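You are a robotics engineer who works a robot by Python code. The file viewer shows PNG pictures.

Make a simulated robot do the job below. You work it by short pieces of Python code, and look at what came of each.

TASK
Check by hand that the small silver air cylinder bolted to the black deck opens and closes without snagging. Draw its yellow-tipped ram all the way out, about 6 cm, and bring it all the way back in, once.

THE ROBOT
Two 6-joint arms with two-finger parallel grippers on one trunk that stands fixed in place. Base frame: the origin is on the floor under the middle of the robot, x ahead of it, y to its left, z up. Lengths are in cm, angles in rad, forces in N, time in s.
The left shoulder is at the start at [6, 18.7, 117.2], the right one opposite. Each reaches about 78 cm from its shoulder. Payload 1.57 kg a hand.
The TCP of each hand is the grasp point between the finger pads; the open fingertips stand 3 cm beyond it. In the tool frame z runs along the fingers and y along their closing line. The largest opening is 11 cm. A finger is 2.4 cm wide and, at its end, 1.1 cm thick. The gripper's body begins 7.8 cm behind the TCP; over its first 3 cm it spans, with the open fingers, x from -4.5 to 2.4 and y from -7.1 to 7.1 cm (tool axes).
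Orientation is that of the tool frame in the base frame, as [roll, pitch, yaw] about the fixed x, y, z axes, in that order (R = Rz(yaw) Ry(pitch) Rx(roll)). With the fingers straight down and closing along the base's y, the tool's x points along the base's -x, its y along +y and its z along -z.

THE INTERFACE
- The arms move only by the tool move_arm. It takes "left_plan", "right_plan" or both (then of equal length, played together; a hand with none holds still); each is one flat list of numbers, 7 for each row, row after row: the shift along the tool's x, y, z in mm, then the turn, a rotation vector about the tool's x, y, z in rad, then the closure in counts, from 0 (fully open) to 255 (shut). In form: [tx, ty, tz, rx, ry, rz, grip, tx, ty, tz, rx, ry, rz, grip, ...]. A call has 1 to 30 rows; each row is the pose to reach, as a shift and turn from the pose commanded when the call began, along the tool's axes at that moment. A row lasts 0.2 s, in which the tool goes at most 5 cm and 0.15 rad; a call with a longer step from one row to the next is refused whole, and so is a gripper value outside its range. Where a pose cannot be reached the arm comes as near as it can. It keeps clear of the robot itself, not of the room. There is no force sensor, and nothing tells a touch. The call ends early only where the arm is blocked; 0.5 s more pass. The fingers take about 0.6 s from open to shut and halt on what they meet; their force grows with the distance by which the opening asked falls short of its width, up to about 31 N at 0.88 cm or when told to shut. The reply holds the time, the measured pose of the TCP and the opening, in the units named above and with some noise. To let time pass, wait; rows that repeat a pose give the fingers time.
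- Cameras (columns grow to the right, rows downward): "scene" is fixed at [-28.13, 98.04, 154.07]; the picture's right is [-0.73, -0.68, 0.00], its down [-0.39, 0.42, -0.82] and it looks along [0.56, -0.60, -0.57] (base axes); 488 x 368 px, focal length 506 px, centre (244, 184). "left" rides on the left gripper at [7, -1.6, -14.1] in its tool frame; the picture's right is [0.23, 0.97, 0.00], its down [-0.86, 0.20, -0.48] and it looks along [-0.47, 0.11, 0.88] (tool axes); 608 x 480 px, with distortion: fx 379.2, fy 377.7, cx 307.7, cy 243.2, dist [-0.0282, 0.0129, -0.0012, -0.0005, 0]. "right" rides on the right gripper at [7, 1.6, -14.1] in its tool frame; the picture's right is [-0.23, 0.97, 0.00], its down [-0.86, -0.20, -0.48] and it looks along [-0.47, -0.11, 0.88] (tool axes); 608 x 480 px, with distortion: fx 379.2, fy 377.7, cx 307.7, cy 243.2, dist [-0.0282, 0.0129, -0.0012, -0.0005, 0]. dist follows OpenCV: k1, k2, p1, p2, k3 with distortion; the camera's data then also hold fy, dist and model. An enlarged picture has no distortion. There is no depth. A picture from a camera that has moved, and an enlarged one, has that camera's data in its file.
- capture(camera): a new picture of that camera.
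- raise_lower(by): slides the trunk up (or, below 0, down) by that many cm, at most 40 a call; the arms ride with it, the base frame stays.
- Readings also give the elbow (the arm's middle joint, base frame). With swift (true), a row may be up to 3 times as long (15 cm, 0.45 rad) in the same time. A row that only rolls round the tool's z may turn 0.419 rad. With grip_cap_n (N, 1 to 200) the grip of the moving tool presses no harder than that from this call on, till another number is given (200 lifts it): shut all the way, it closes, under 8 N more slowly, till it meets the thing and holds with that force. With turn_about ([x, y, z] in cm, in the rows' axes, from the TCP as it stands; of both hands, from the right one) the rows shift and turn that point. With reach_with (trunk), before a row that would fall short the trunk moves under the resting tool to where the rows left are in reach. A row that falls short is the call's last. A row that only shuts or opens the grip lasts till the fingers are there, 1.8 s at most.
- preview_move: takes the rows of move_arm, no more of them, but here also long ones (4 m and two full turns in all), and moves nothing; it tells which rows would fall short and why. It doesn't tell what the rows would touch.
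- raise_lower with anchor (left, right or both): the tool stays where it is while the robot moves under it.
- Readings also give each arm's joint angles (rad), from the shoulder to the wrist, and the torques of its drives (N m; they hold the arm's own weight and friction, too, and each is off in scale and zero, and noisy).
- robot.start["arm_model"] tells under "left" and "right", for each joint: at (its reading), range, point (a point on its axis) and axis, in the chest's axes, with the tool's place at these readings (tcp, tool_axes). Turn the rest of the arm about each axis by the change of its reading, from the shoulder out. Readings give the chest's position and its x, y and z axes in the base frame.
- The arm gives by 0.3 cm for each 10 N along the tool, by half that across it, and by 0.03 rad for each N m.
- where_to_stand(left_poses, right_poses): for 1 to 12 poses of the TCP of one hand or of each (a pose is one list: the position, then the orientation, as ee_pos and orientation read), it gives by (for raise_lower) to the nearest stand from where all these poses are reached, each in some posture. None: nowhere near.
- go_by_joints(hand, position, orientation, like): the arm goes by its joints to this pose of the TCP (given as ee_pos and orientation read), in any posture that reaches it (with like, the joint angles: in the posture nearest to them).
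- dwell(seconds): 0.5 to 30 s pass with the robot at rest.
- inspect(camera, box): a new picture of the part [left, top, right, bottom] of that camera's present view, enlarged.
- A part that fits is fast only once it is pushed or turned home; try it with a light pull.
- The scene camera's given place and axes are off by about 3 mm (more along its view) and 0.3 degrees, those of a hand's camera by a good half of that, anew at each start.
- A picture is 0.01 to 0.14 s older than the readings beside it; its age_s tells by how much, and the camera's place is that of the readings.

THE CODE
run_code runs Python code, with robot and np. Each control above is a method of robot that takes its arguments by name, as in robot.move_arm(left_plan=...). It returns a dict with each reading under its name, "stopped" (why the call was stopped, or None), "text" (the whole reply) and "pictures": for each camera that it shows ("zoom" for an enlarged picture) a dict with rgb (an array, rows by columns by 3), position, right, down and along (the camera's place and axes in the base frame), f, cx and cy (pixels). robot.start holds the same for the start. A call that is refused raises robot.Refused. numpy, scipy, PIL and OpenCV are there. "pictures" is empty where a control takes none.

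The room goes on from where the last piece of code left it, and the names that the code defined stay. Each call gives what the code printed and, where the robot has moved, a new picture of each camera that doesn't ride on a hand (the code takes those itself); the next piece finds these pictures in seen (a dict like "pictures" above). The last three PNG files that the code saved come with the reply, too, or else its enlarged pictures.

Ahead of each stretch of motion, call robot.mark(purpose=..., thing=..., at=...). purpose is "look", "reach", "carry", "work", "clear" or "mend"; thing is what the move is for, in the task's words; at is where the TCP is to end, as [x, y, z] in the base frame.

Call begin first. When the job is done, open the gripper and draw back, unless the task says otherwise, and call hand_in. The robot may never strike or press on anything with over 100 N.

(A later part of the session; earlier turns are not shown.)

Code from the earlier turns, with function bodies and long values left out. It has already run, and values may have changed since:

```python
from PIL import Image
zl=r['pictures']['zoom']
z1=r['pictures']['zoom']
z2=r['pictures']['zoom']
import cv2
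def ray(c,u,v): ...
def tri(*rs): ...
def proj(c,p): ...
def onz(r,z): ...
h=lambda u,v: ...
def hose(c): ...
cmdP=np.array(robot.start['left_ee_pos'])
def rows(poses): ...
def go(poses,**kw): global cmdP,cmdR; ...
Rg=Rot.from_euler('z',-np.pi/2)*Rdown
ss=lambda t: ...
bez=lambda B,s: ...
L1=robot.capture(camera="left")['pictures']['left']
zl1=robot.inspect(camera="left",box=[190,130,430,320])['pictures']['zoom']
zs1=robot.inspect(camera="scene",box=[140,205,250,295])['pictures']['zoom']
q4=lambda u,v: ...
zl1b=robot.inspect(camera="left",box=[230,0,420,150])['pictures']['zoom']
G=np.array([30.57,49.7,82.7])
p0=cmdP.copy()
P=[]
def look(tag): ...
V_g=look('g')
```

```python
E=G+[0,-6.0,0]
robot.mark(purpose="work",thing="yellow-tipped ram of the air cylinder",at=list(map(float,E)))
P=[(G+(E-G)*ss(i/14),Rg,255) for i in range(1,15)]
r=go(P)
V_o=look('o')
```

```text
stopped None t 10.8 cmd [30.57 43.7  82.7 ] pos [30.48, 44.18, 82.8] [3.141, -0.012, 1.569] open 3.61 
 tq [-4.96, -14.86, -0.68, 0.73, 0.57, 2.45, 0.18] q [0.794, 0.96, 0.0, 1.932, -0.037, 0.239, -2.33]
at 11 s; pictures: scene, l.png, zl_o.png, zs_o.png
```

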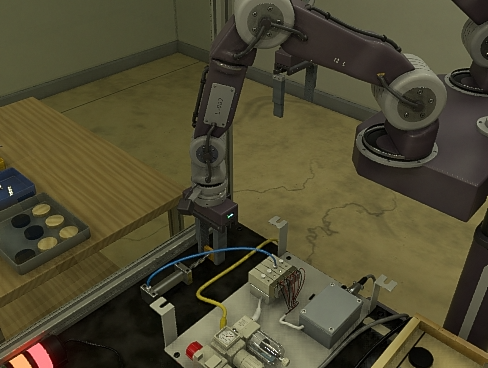

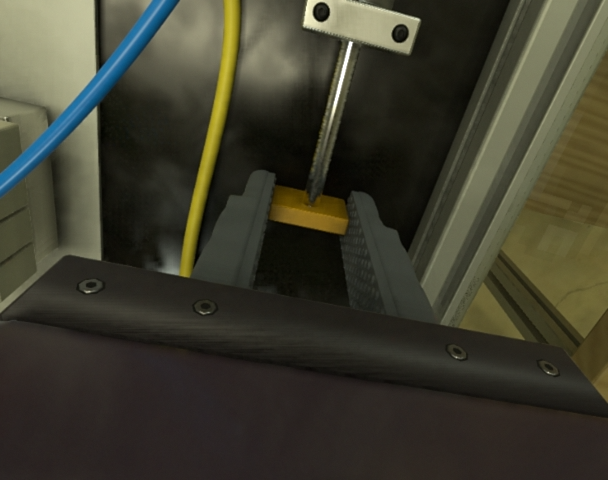

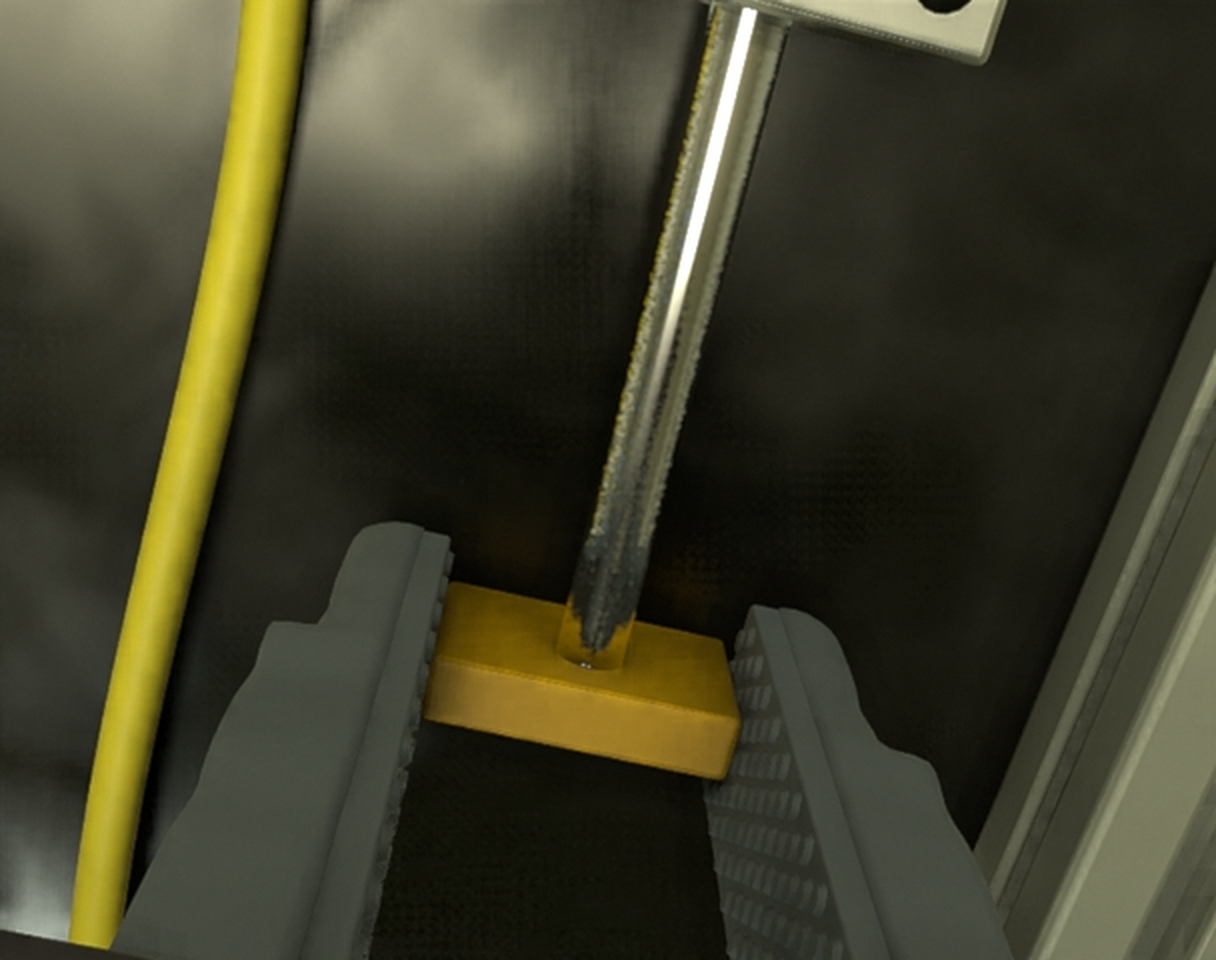

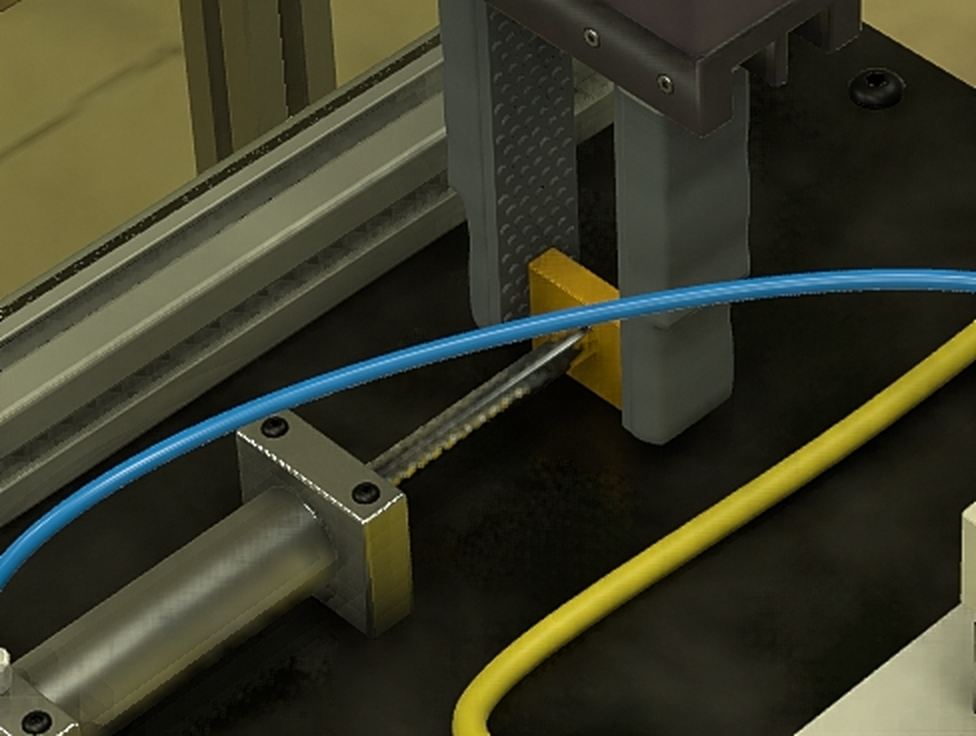

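```python
def travel(V):
    L=V[0]
    a=robot.inspect(camera="left",box=[200,0,480,260])['pictures']['zoom']
    im=a['rgb'].astype(float)
    m=((im[...,0]>70)&(im[...,2]<0.5*im[...,0])&(im[...,1]<0.82*im[...,0])).astype(np.uint8)
    n,lab,st,_=cv2.connectedComponentsWithStats(m);k=1+np.argmax(st[1:,4]);m=lab==k
    us=np.where(m.any(0))[0];us=us[len(us)//4:3*len(us)//4]
    ys=[onz(ray(a,u,np.where(m[:,u])[0].max()+.5),81.75)[1] for u in us]
    return np.median(ys),a
def scn(b):
    im=b['rgb'].astype(float)
    m=((im[...,0]>70)&(im[...,2]<0.45*im[...,0])&(im[...,1]<0.8*im[...,0])).astype(np.uint8)
    m=cv2.morphologyEx(m,cv2.MORPH_OPEN,np.ones((3,3)))
    v,u=np.where(m);return np.percentile(u,1),np.percentile(v,.5)
print('scene travel',onz(ray(V_g[2],*h(341,394)),81.5),onz(ray(V_o[2],*h(529,262)),81.5))
y1,a1=travel(V_o);print('front face y',y1,scn(V_g[2]),scn(V_o[2]))
zA=robot.inspect(camera="scene",box=[180,235,230,275])['pictures']['zoom']
E2=G+[0,-6.3,0]
robot.mark(purpose="work",thing="yellow-tipped ram of the air cylinder",at=list(map(float,E2)))
r=go([(E+(E2-E)*s,Rg,255) for s in (.33,.67,1)])
V_o2=look('o2')
y2,a2=travel(V_o2);print('front face y',y2,scn(V_o2[2]))
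zB=robot.inspect(camera="scene",box=[180,235,230,275])['pictures']['zoom']
Image.fromarray(np.hstack([zA['rgb'],zB['rgb']])).resize((1464,552),Image.LANCZOS).save('cmp.png')
```

```text
scene travel [32.69 50.11 81.5 ] [32.78 44.56 81.5 ]
front face y 43.8628845074485 (np.float64(172.0), np.float64(192.0)) (np.float64(266.0), np.float64(126.72))
stopped None t 11.7 cmd [30.57 43.4  82.7 ] pos [30.56, 43.68, 82.81] [3.141, -0.01, 1.569] open 3.61 
 tq [-4.63, -12.9, -0.38, 1.71, 0.7, 2.37, 0.1] q [0.785, 0.956, 0.0, 1.941, -0.035, 0.234, -2.325]
front face y 43.35566189776601 (np.float64(272.0), np.float64(122.16))
at 12 s; pictures: scene, zl_o2.png, zs_o2.png, cmp.png
```

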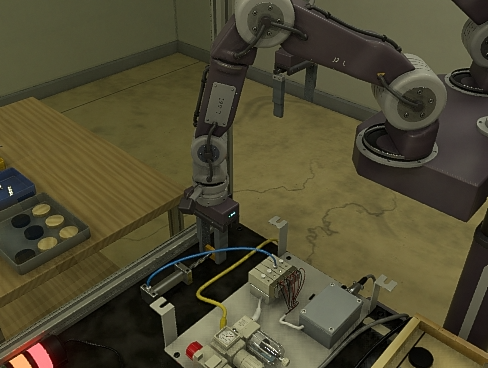

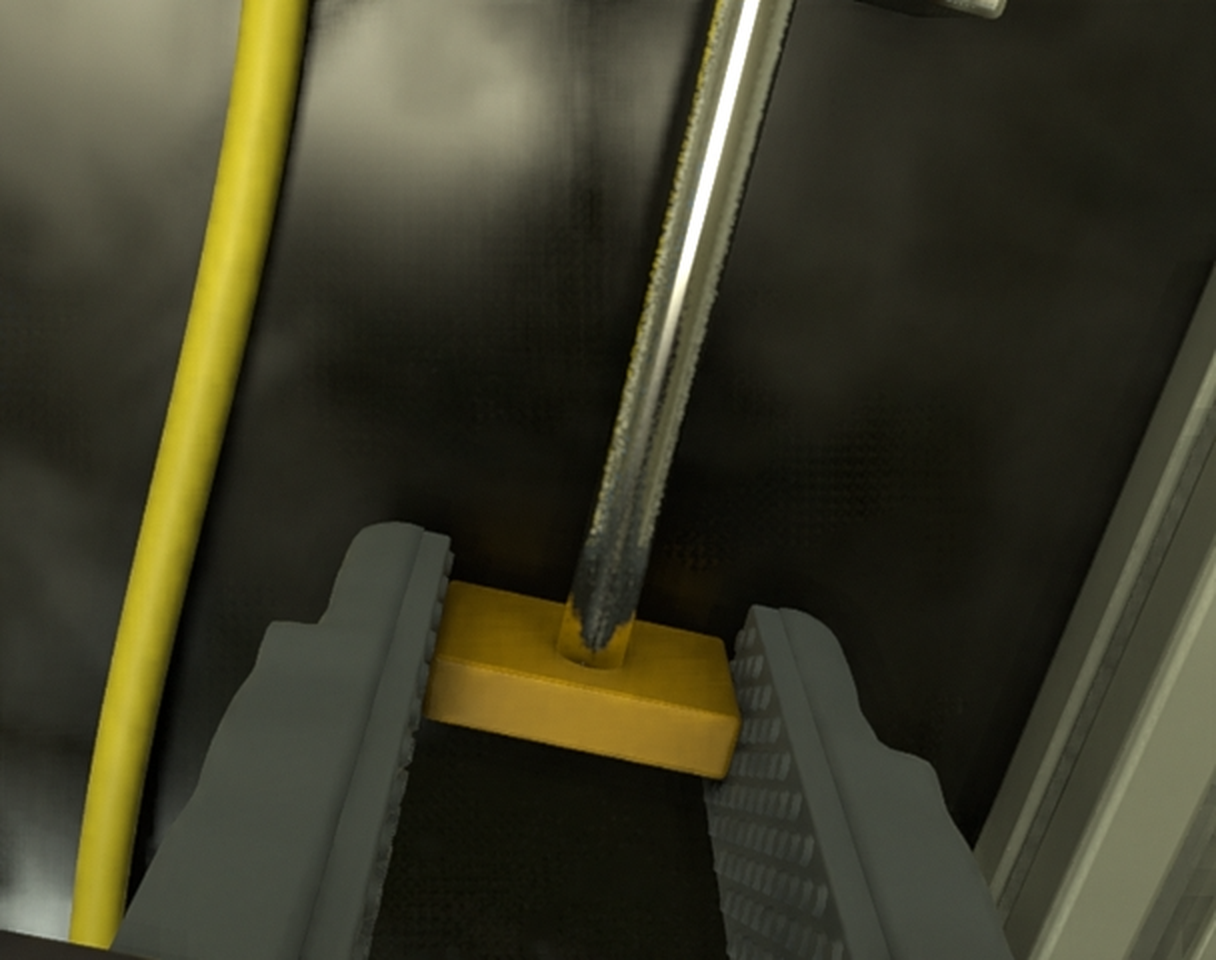

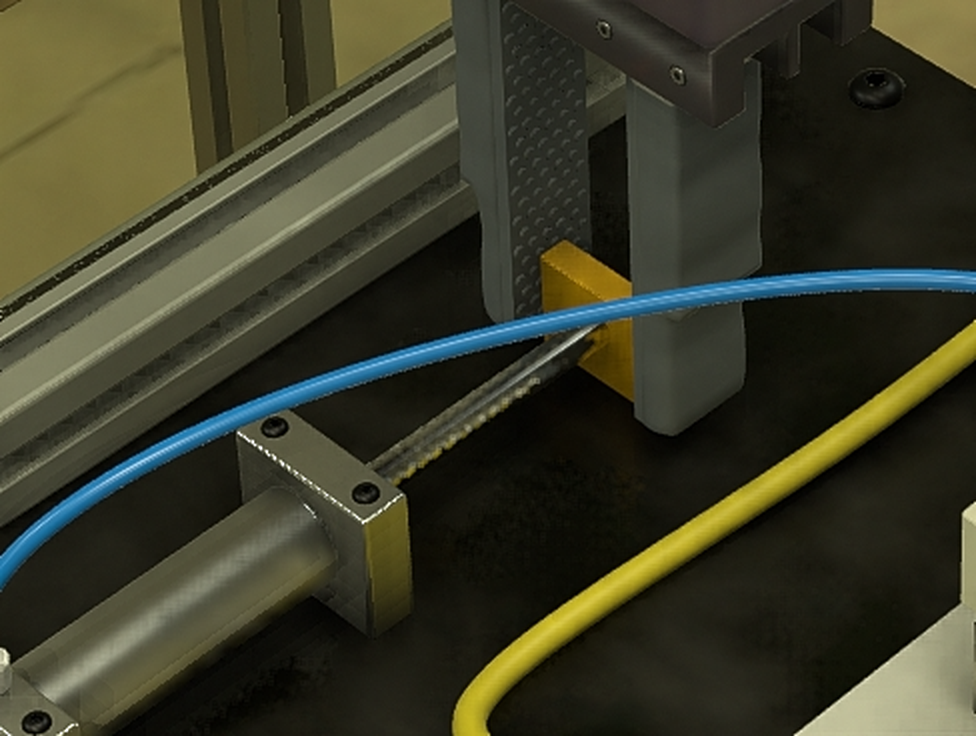

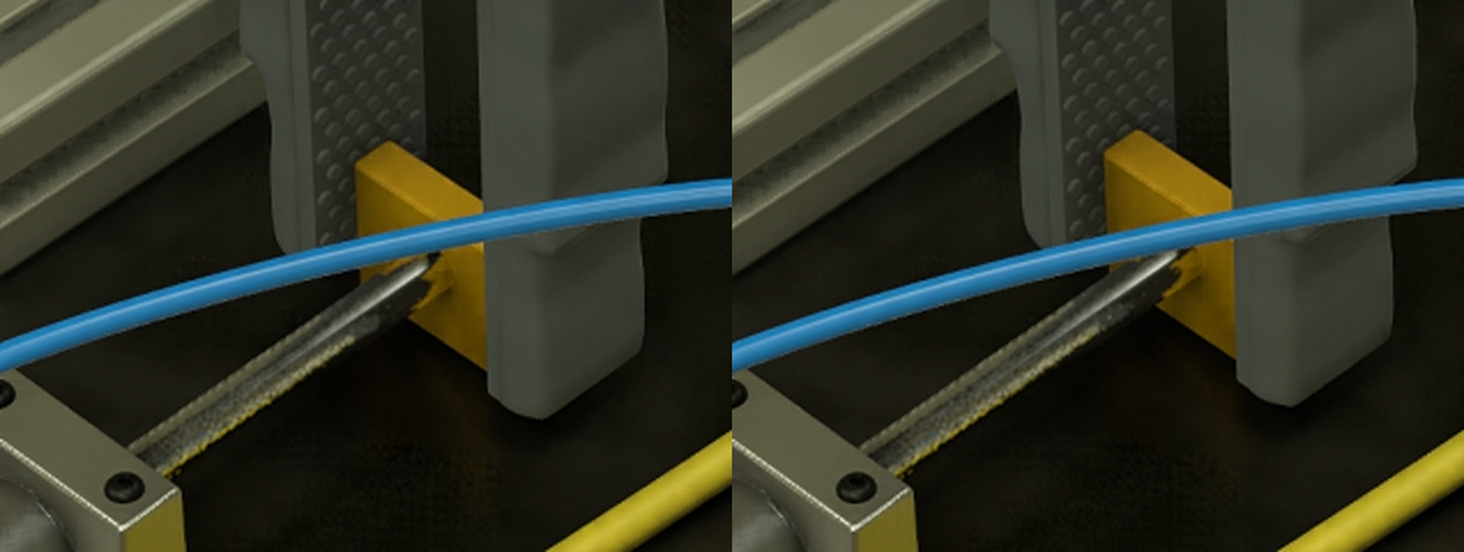

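```python
E3=G+[0,-6.7,0]
robot.mark(purpose="work",thing="yellow-tipped ram of the air cylinder",at=list(map(float,E3)))
r=go([(E2+(E3-E2)*s,Rg,255) for s in (.33,.67,1)])
V_o3=look('o3')
y3,a3=travel(V_o3);print('front face y',y3,scn(V_o3[2]))
zC=robot.inspect(camera="scene",box=[180,235,230,275])['pictures']['zoom']
Image.fromarray(np.hstack([zB['rgb'],zC['rgb']])).resize((1464,552),Image.LANCZOS).save('cmp.png')
```

```text
stopped None t 12.5 cmd [30.57 43.   82.7 ] pos [30.41, 43.64, 82.84] [3.141, -0.01, 1.569] open 3.61 
 tq [-5.68, -14.22, -0.39, 2.54, 0.9, 2.73, 0.09] q [0.78, 0.953, 0.0, 1.951, -0.042, 0.227, -2.313]
front face y 43.43117729504656 (np.float64(275.0), np.float64(121.0))
at 13 s; pictures: scene, zl_o3.png, zs_o3.png, cmp.png
```

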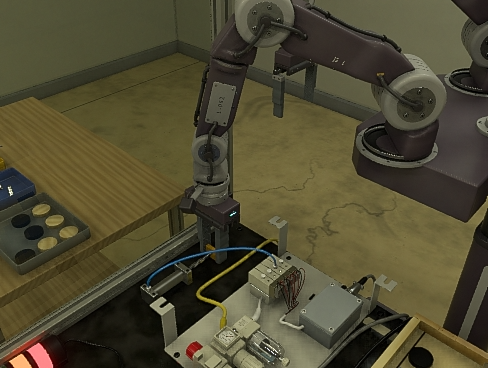

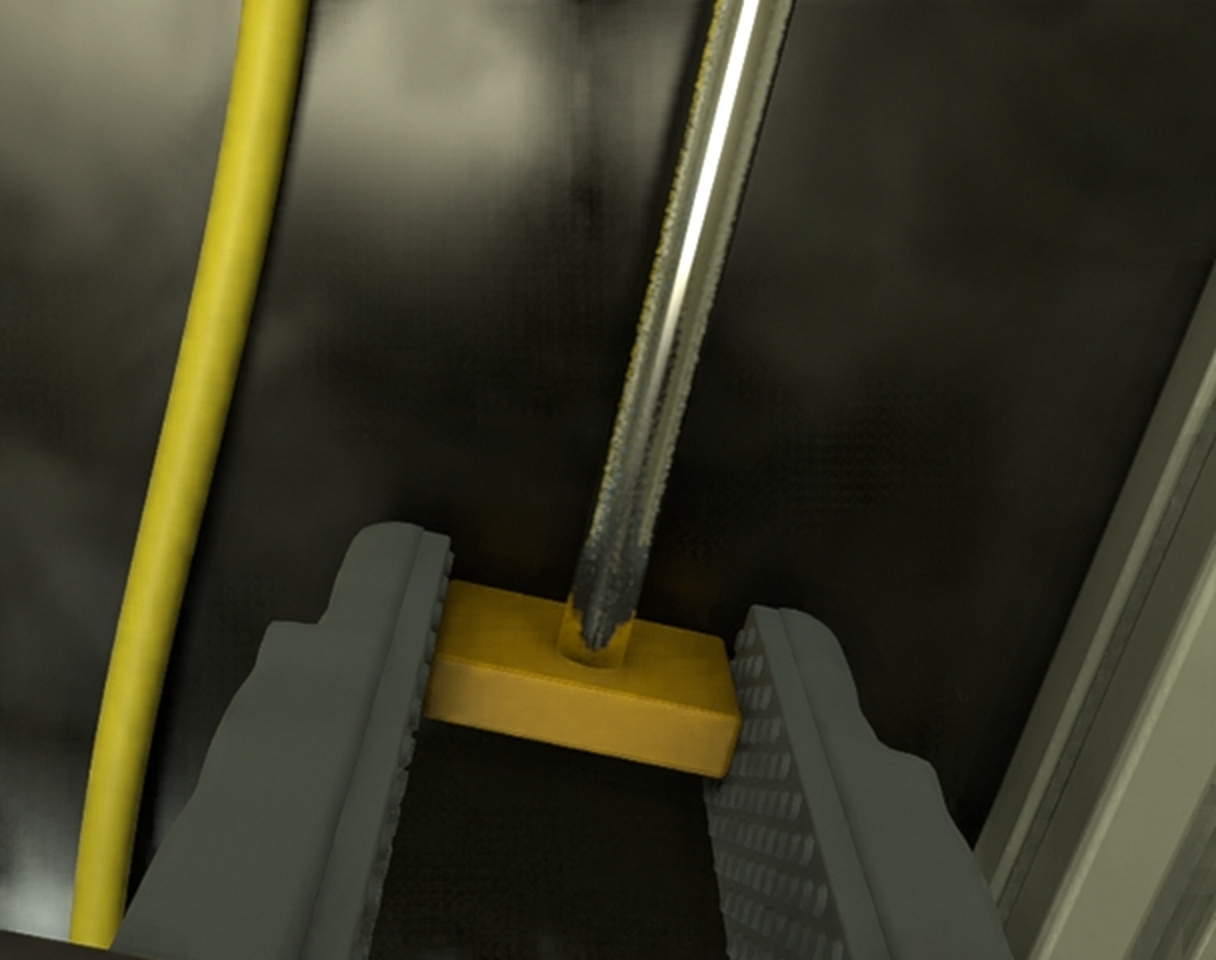

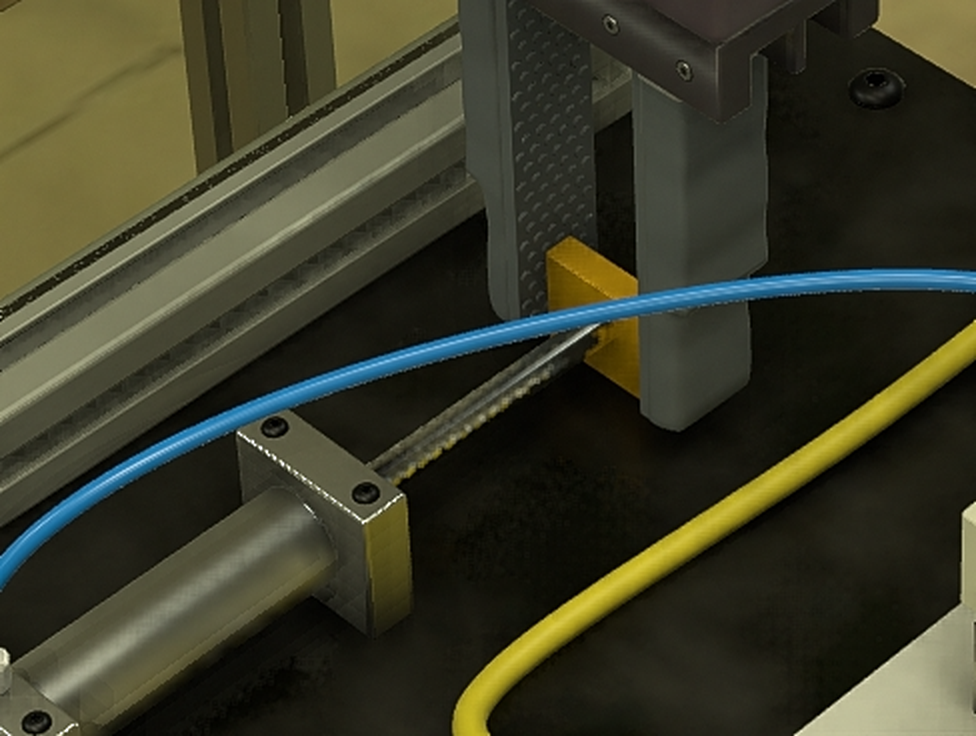

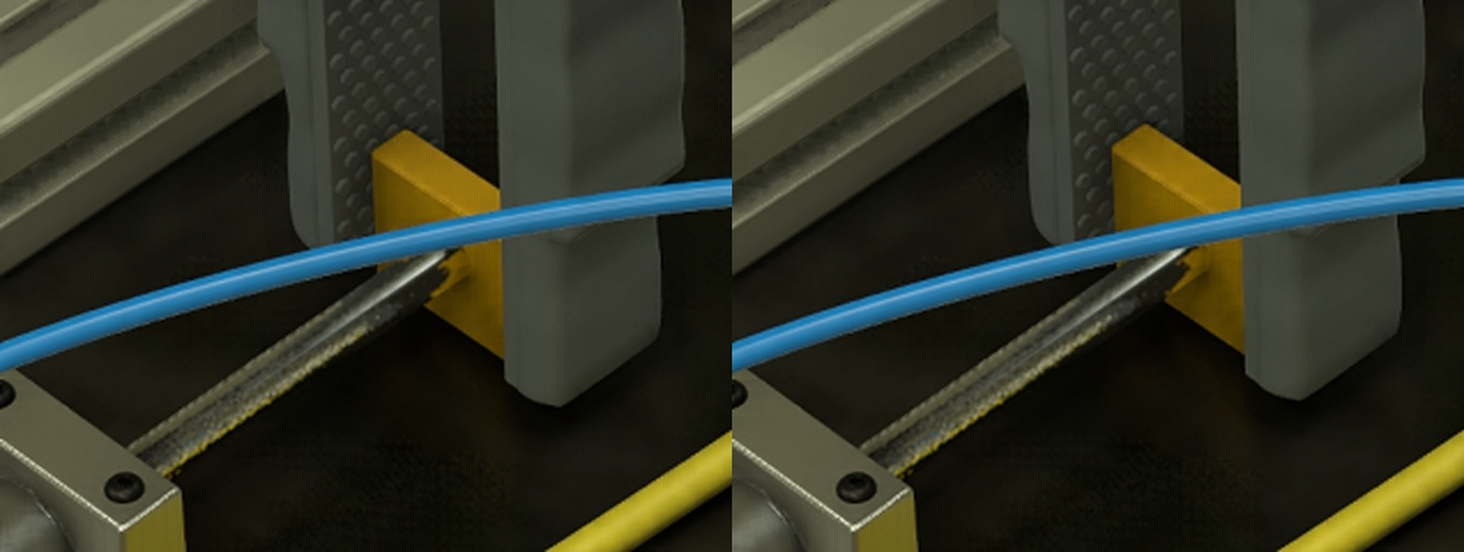

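```python
E4=G+[0,-7.0,0]
robot.mark(purpose="work",thing="yellow-tipped ram of the air cylinder",at=list(map(float,E4)))
r=go([(E3+(E4-E3)*s,Rg,255) for s in (.33,.67,1)])
V_o4=look('o4')
y4,a4=travel(V_o4);print('front face y',y4,scn(V_o4[2]))
zD=robot.inspect(camera="scene",box=[180,235,230,275])['pictures']['zoom']
Image.fromarray(np.hstack([zC['rgb'],zD['rgb']])).resize((1464,552),Image.LANCZOS).save('cmp.png')
def edge(z):
    im=z['rgb'].astype(float);yel=(im[...,0]-im[...,2])
    # left edge of the plate, sub-pixel
    m=(yel>45)&(im[...,1]<0.8*im[...,0]);m=cv2.morphologyEx(m.astype(np.uint8),cv2.MORPH_OPEN,np.ones((5,5)))
    v,u=np.where(m[:150]);v0=v.min()
    out=[]
    for vv in range(v0+22,v0+42):
        row=yel[vv];uu=np.where(m[vv])[0].min();hi=row[uu+3:uu+8].mean();lo=row[uu-9:uu-4].mean()
        out.append(uu+3-np.clip((row[uu-4:uu+3]-lo)/(hi-lo),0,1).sum())
    o,d=ray(z,np.mean(out),v0+32);return (o+d*(32.73-o[0])/d[0])[1]
print([round(edge(z),3) for z in (zA,zB,zC,zD)])
```

```text
stopped None t 13.2 cmd [30.57 42.7  82.7 ] pos [30.41, 43.62, 82.84] [3.141, -0.013, 1.569] open 3.61 
 tq [-9.77, -10.99, -0.72, 6.16, 1.6, 3.81, -0.07] q [0.775, 0.951, 0.0, 1.958, -0.061, 0.218, -2.288]
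front face y 43.36207744184969 (np.float64(275.0), np.float64(121.0))
[np.float64(44.592), np.float64(44.239), np.float64(44.065), np.float64(44.066)]
at 13 s; pictures: scene, zl_o4.png, zs_o4.png, cmp.png
```

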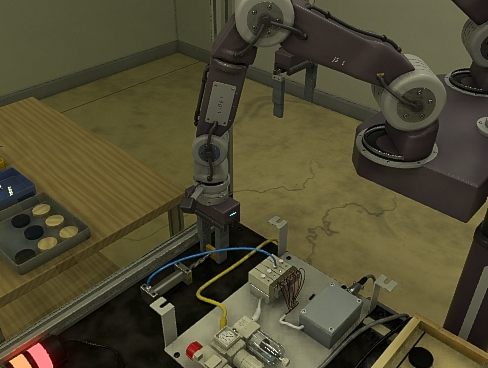

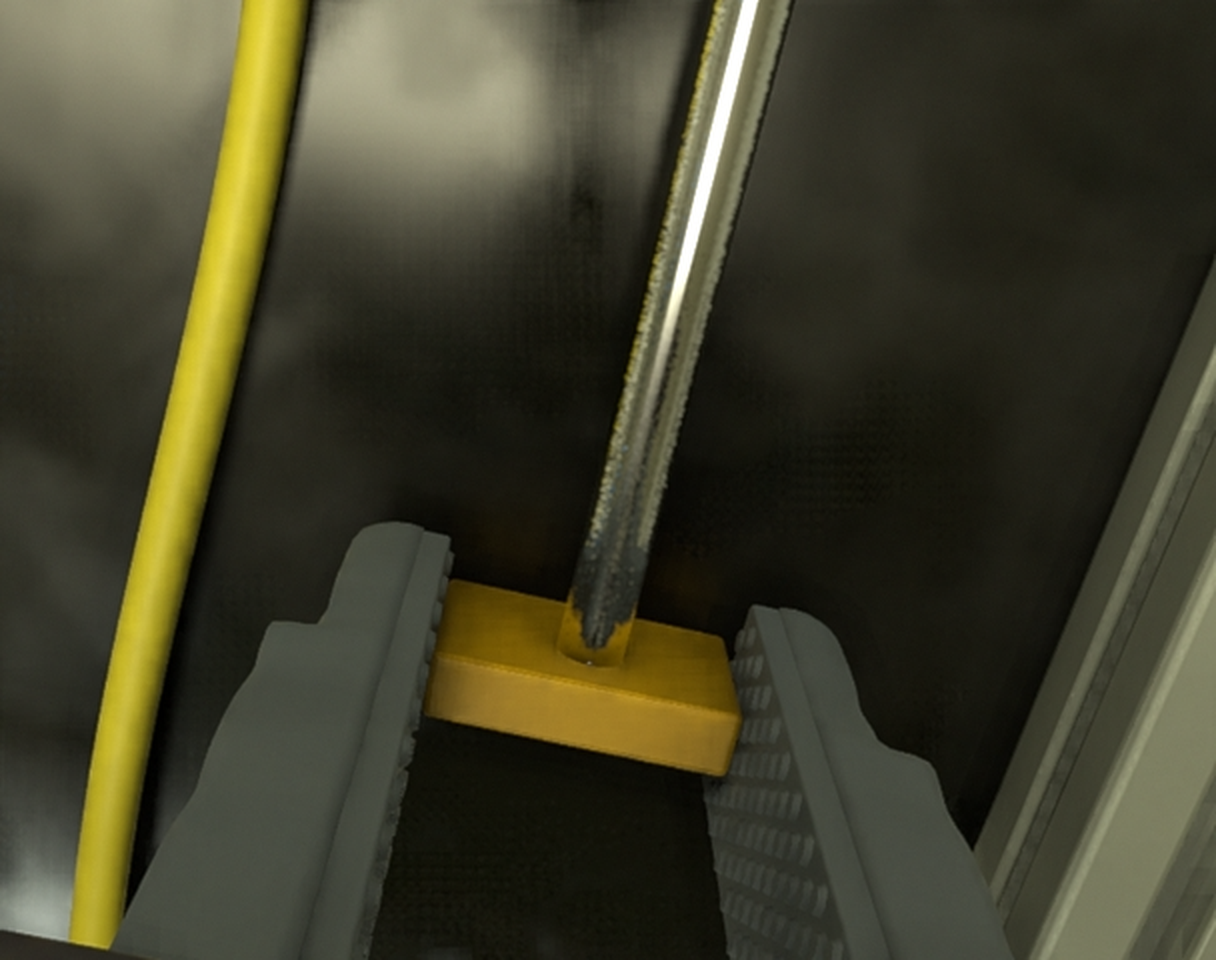

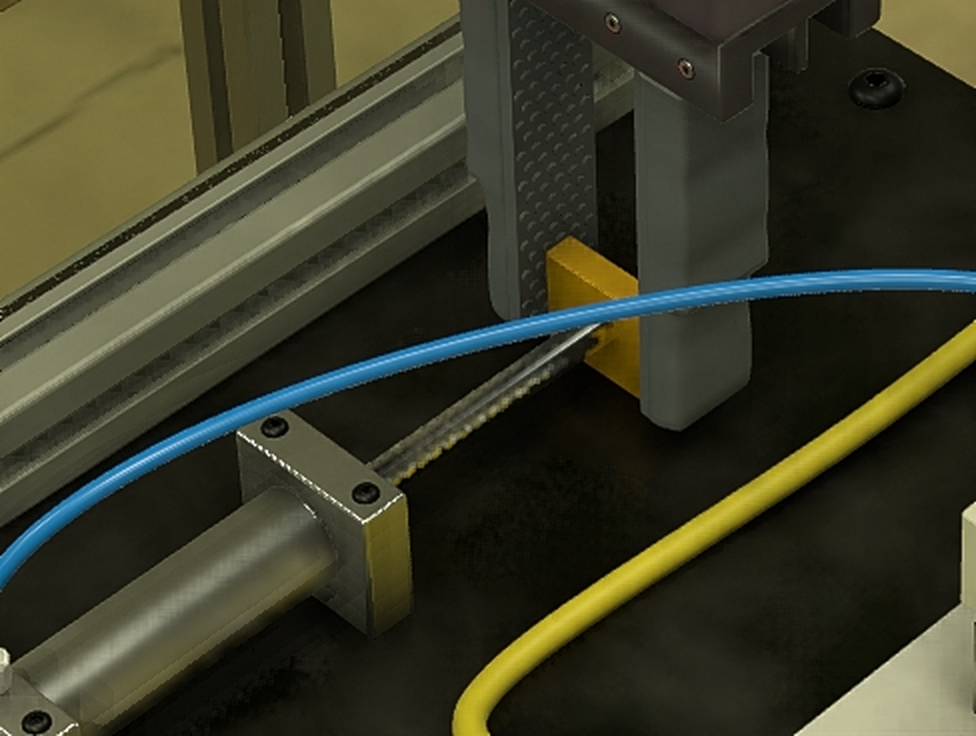

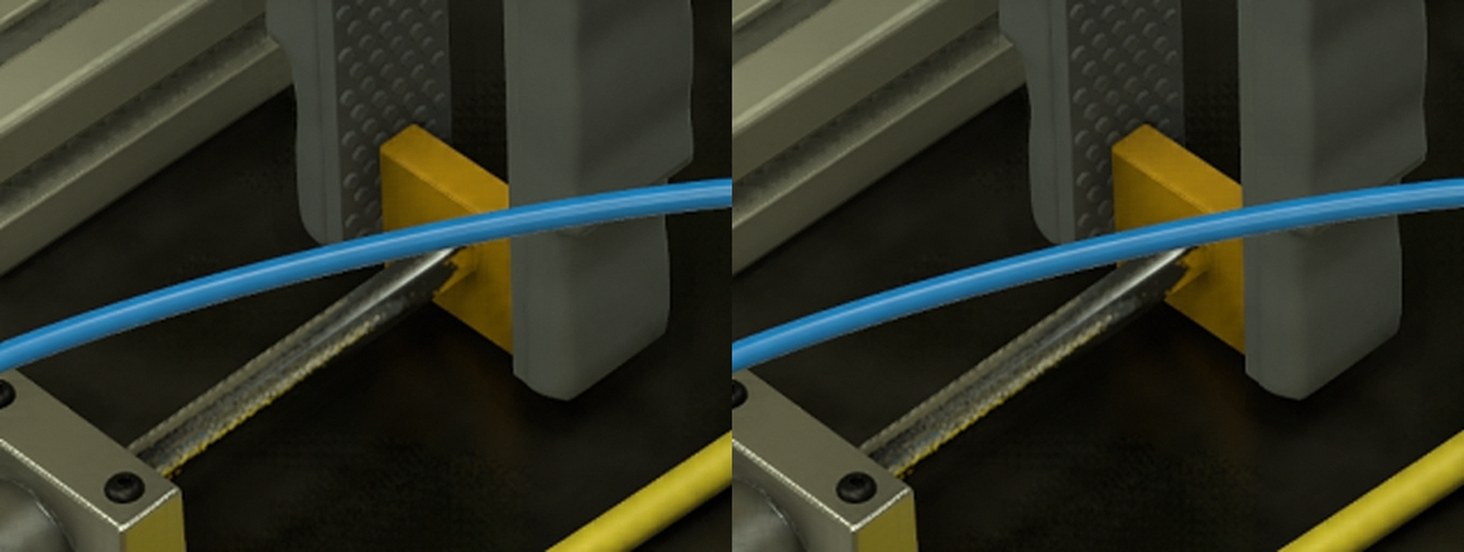

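```python
I=G+[0,0.65,0]
robot.mark(purpose="work",thing="yellow-tipped ram of the air cylinder",at=list(map(float,G)))
r=go([(E4+(I-E4)*ss(i/16),Rg,255) for i in range(1,17)])
V_i=look('i')
zE=robot.inspect(camera="scene",box=[160,240,220,285])['pictures']['zoom']
Image.fromarray(np.hstack([z1['rgb'],zE['rgb']])).resize((1464,552),Image.LANCZOS).save('cmp.png')
print(scn(V_g[2]),scn(V_i[2]))
```

```text
stopped None t 16.8 cmd [30.57 50.35 82.7 ] pos [30.42, 49.51, 82.74] [-3.141, 0.015, 1.571] open 3.58 
 tq [4.18, -22.53, -0.62, -11.83, -0.84, -4.0, 0.1] q [0.909, 1.044, 0.0, 1.674, 0.019, 0.436, -2.498]
(np.float64(172.0), np.float64(192.0)) (np.float64(172.0), np.float64(193.0))
at 17 s; pictures: scene, zl_i.png, zs_i.png, cmp.png
```

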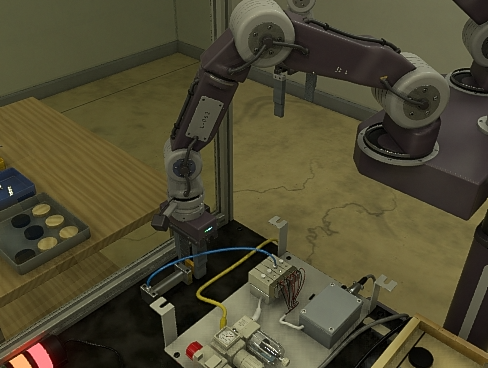

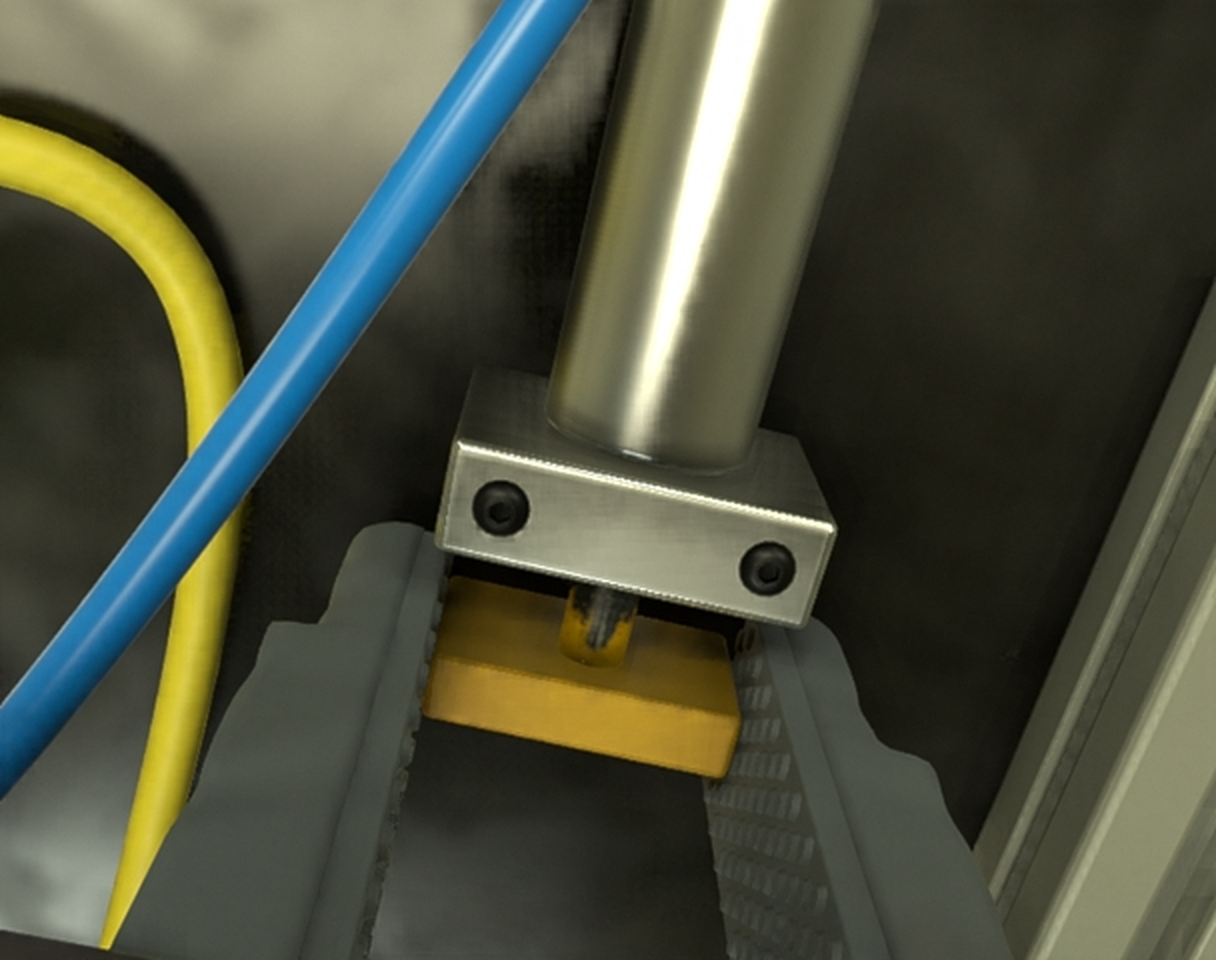

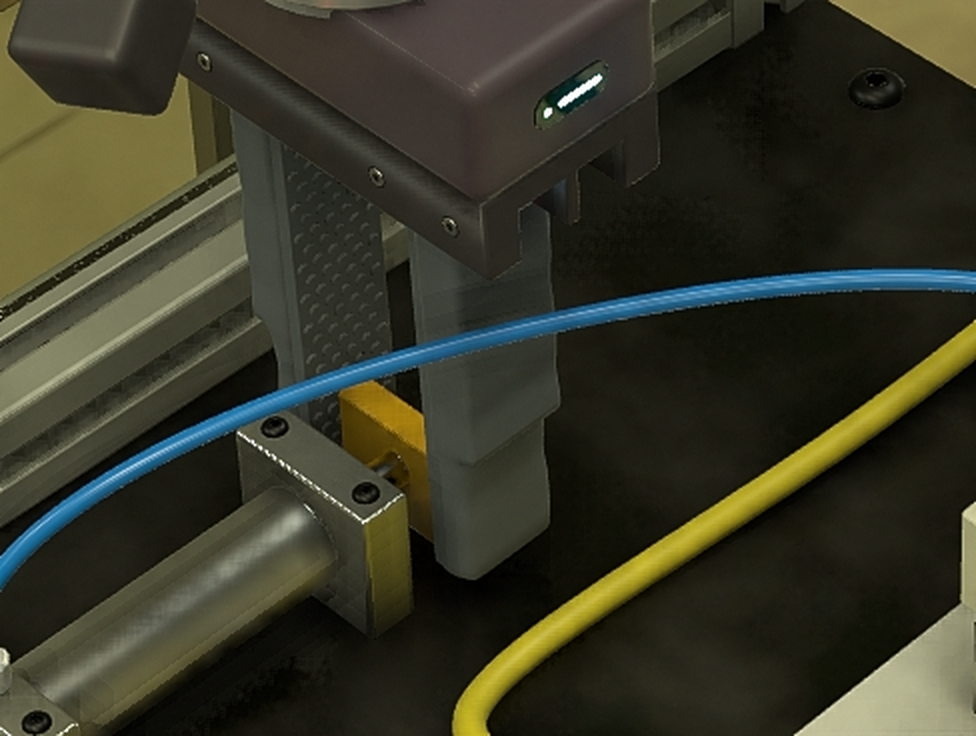

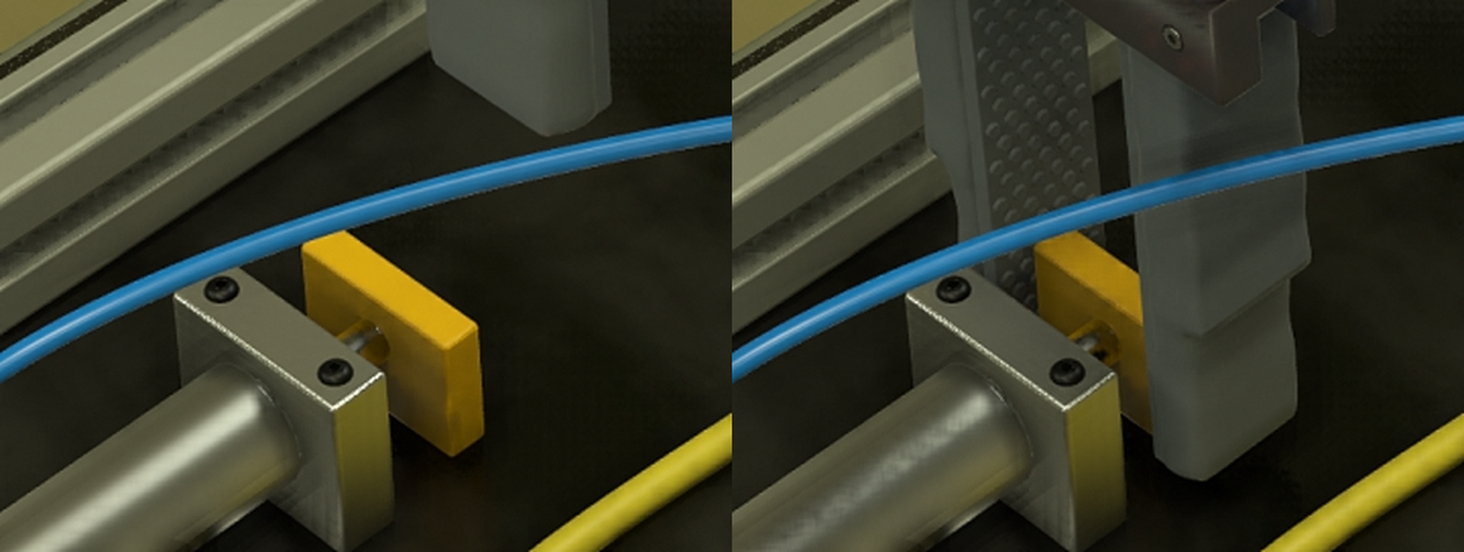

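```python
F=np.array([25.,49.,102.])
robot.mark(purpose="clear",thing="yellow-tipped ram of the air cylinder",at=list(map(float,F)))
G0=np.array([30.55,49.68,82.7])
P=[(G0+[0,.25,0],Rg,255),(G0,Rg,135),(G0,Rg,135)]
B=[G0,G0+[0,0,5],np.array([30.6,48.6,96.]),np.array([30.6,48.8,101.]),F]
N=14
for i in range(1,N+1):
    p=bez(B,ss(i/N));g=135 if p[2]<95.5 else max(0,P[-1][2]-30)
    P.append((p,Rg,g if i<N else 0))
for p in P:print(p[0],p[2])
r=go(P)
zF=robot.inspect(camera="scene",box=[160,240,220,285])['pictures']['zoom']
Image.fromarray(np.hstack([z1['rgb'],zF['rgb']])).resize((1464,552),Image.LANCZOS).save('cmp.png')
zG=robot.inspect(camera="scene",box=[110,170,370,368])['pictures']['zoom']
Image.fromarray(np.hstack([z2['rgb'],zG['rgb']])).resize((1464,552),Image.LANCZOS).save('cmp2.png')
def cen(z):
    im=z['rgb'].astype(float);m=((im[...,0]>90)&(im[...,2]<0.4*im[...,0])&(im[...,1]<0.8*im[...,0]))
    v,u=np.where(m[140:320,180:340]);return np.percentile(u,[1,99]),np.percentile(v,[1,99])
print(cen(z1),cen(zF))
```

```text
[30.55 49.93 82.7 ] 255
[30.55 49.68 82.7 ] 135
[30.55 49.68 82.7 ] 135
[30.55 49.68 83.  ] 135
[30.55 49.66 83.86] 135
[30.55 49.6  85.3 ] 135
[30.55 49.49 87.25] 135
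[30.53 49.34 89.6 ] 135
[30.44 49.16 92.17] 135
[30.23 49.01 94.72] 135
[29.83 48.91 97.02] 105
[29.19 48.87 98.91] 75
[ 28.28  48.88 100.29] 45
[ 27.21  48.91 101.2 ] 15
[ 26.14  48.96 101.71] 0
[ 25.32  48.99 101.94] 0
[ 25.  49. 102.] 0
stopped None t 20.4 cmd [ 25.  49. 102.] pos [25.04, 48.9, 102.38] [3.139, -0.003, 1.573] open 10.98 
 tq [-0.46, -13.08, -0.54, -6.22, 0.09, 0.18, 0.09] q [1.011, 0.433, 0.0, 1.908, 0.002, 0.798, -2.583]
(array([ 25., 139.]), array([ 20., 144.])) (array([ 25., 139.]), array([ 20., 141.]))
at 20 s; pictures: scene, cmp.png, cmp2.png
```

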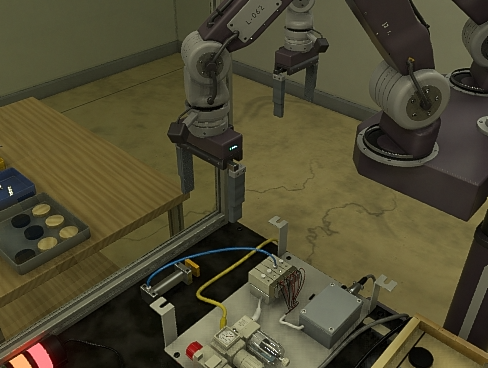

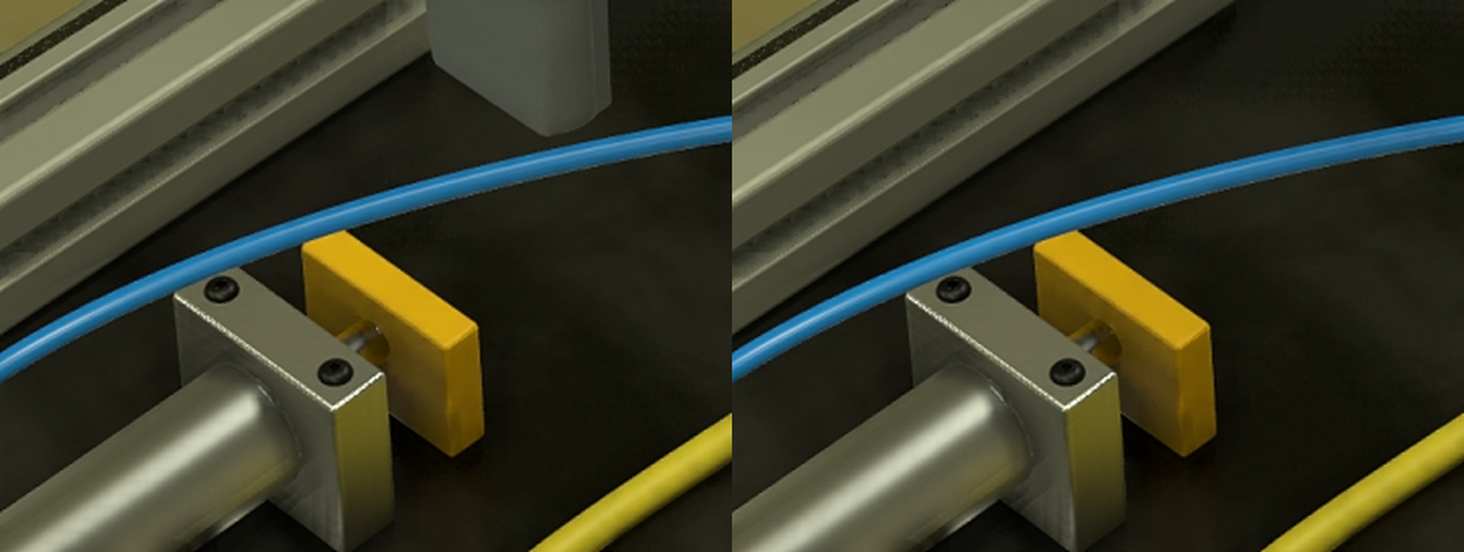

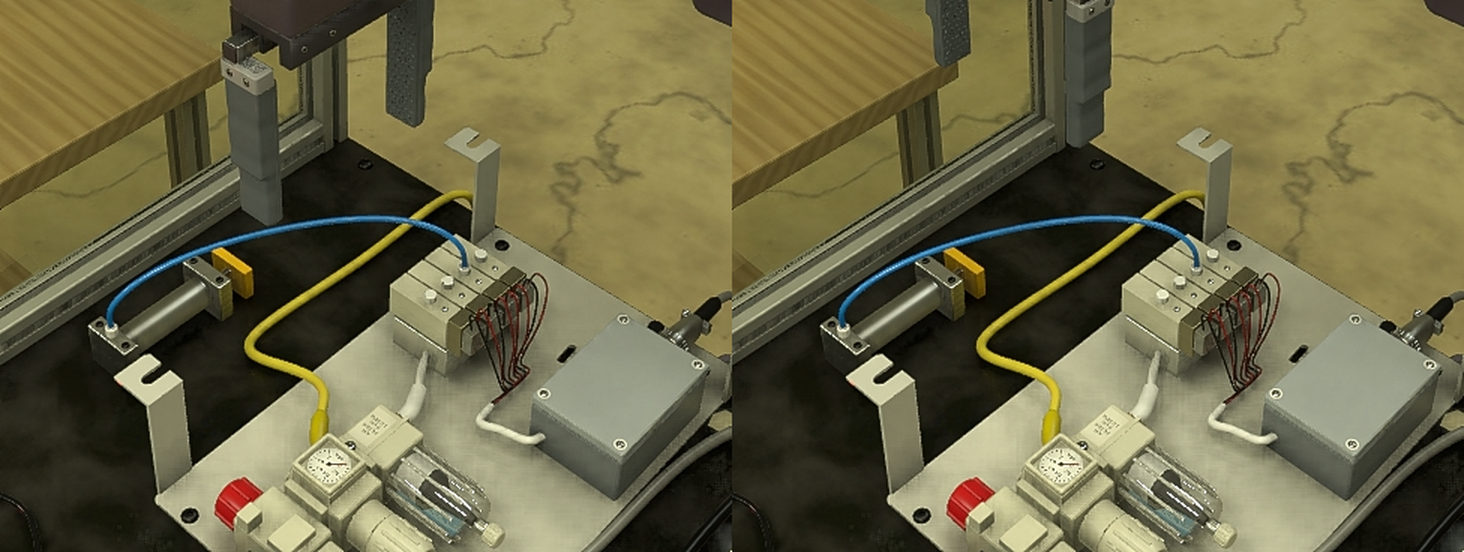

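Request:
hand_in()

```text
Handed in.
```

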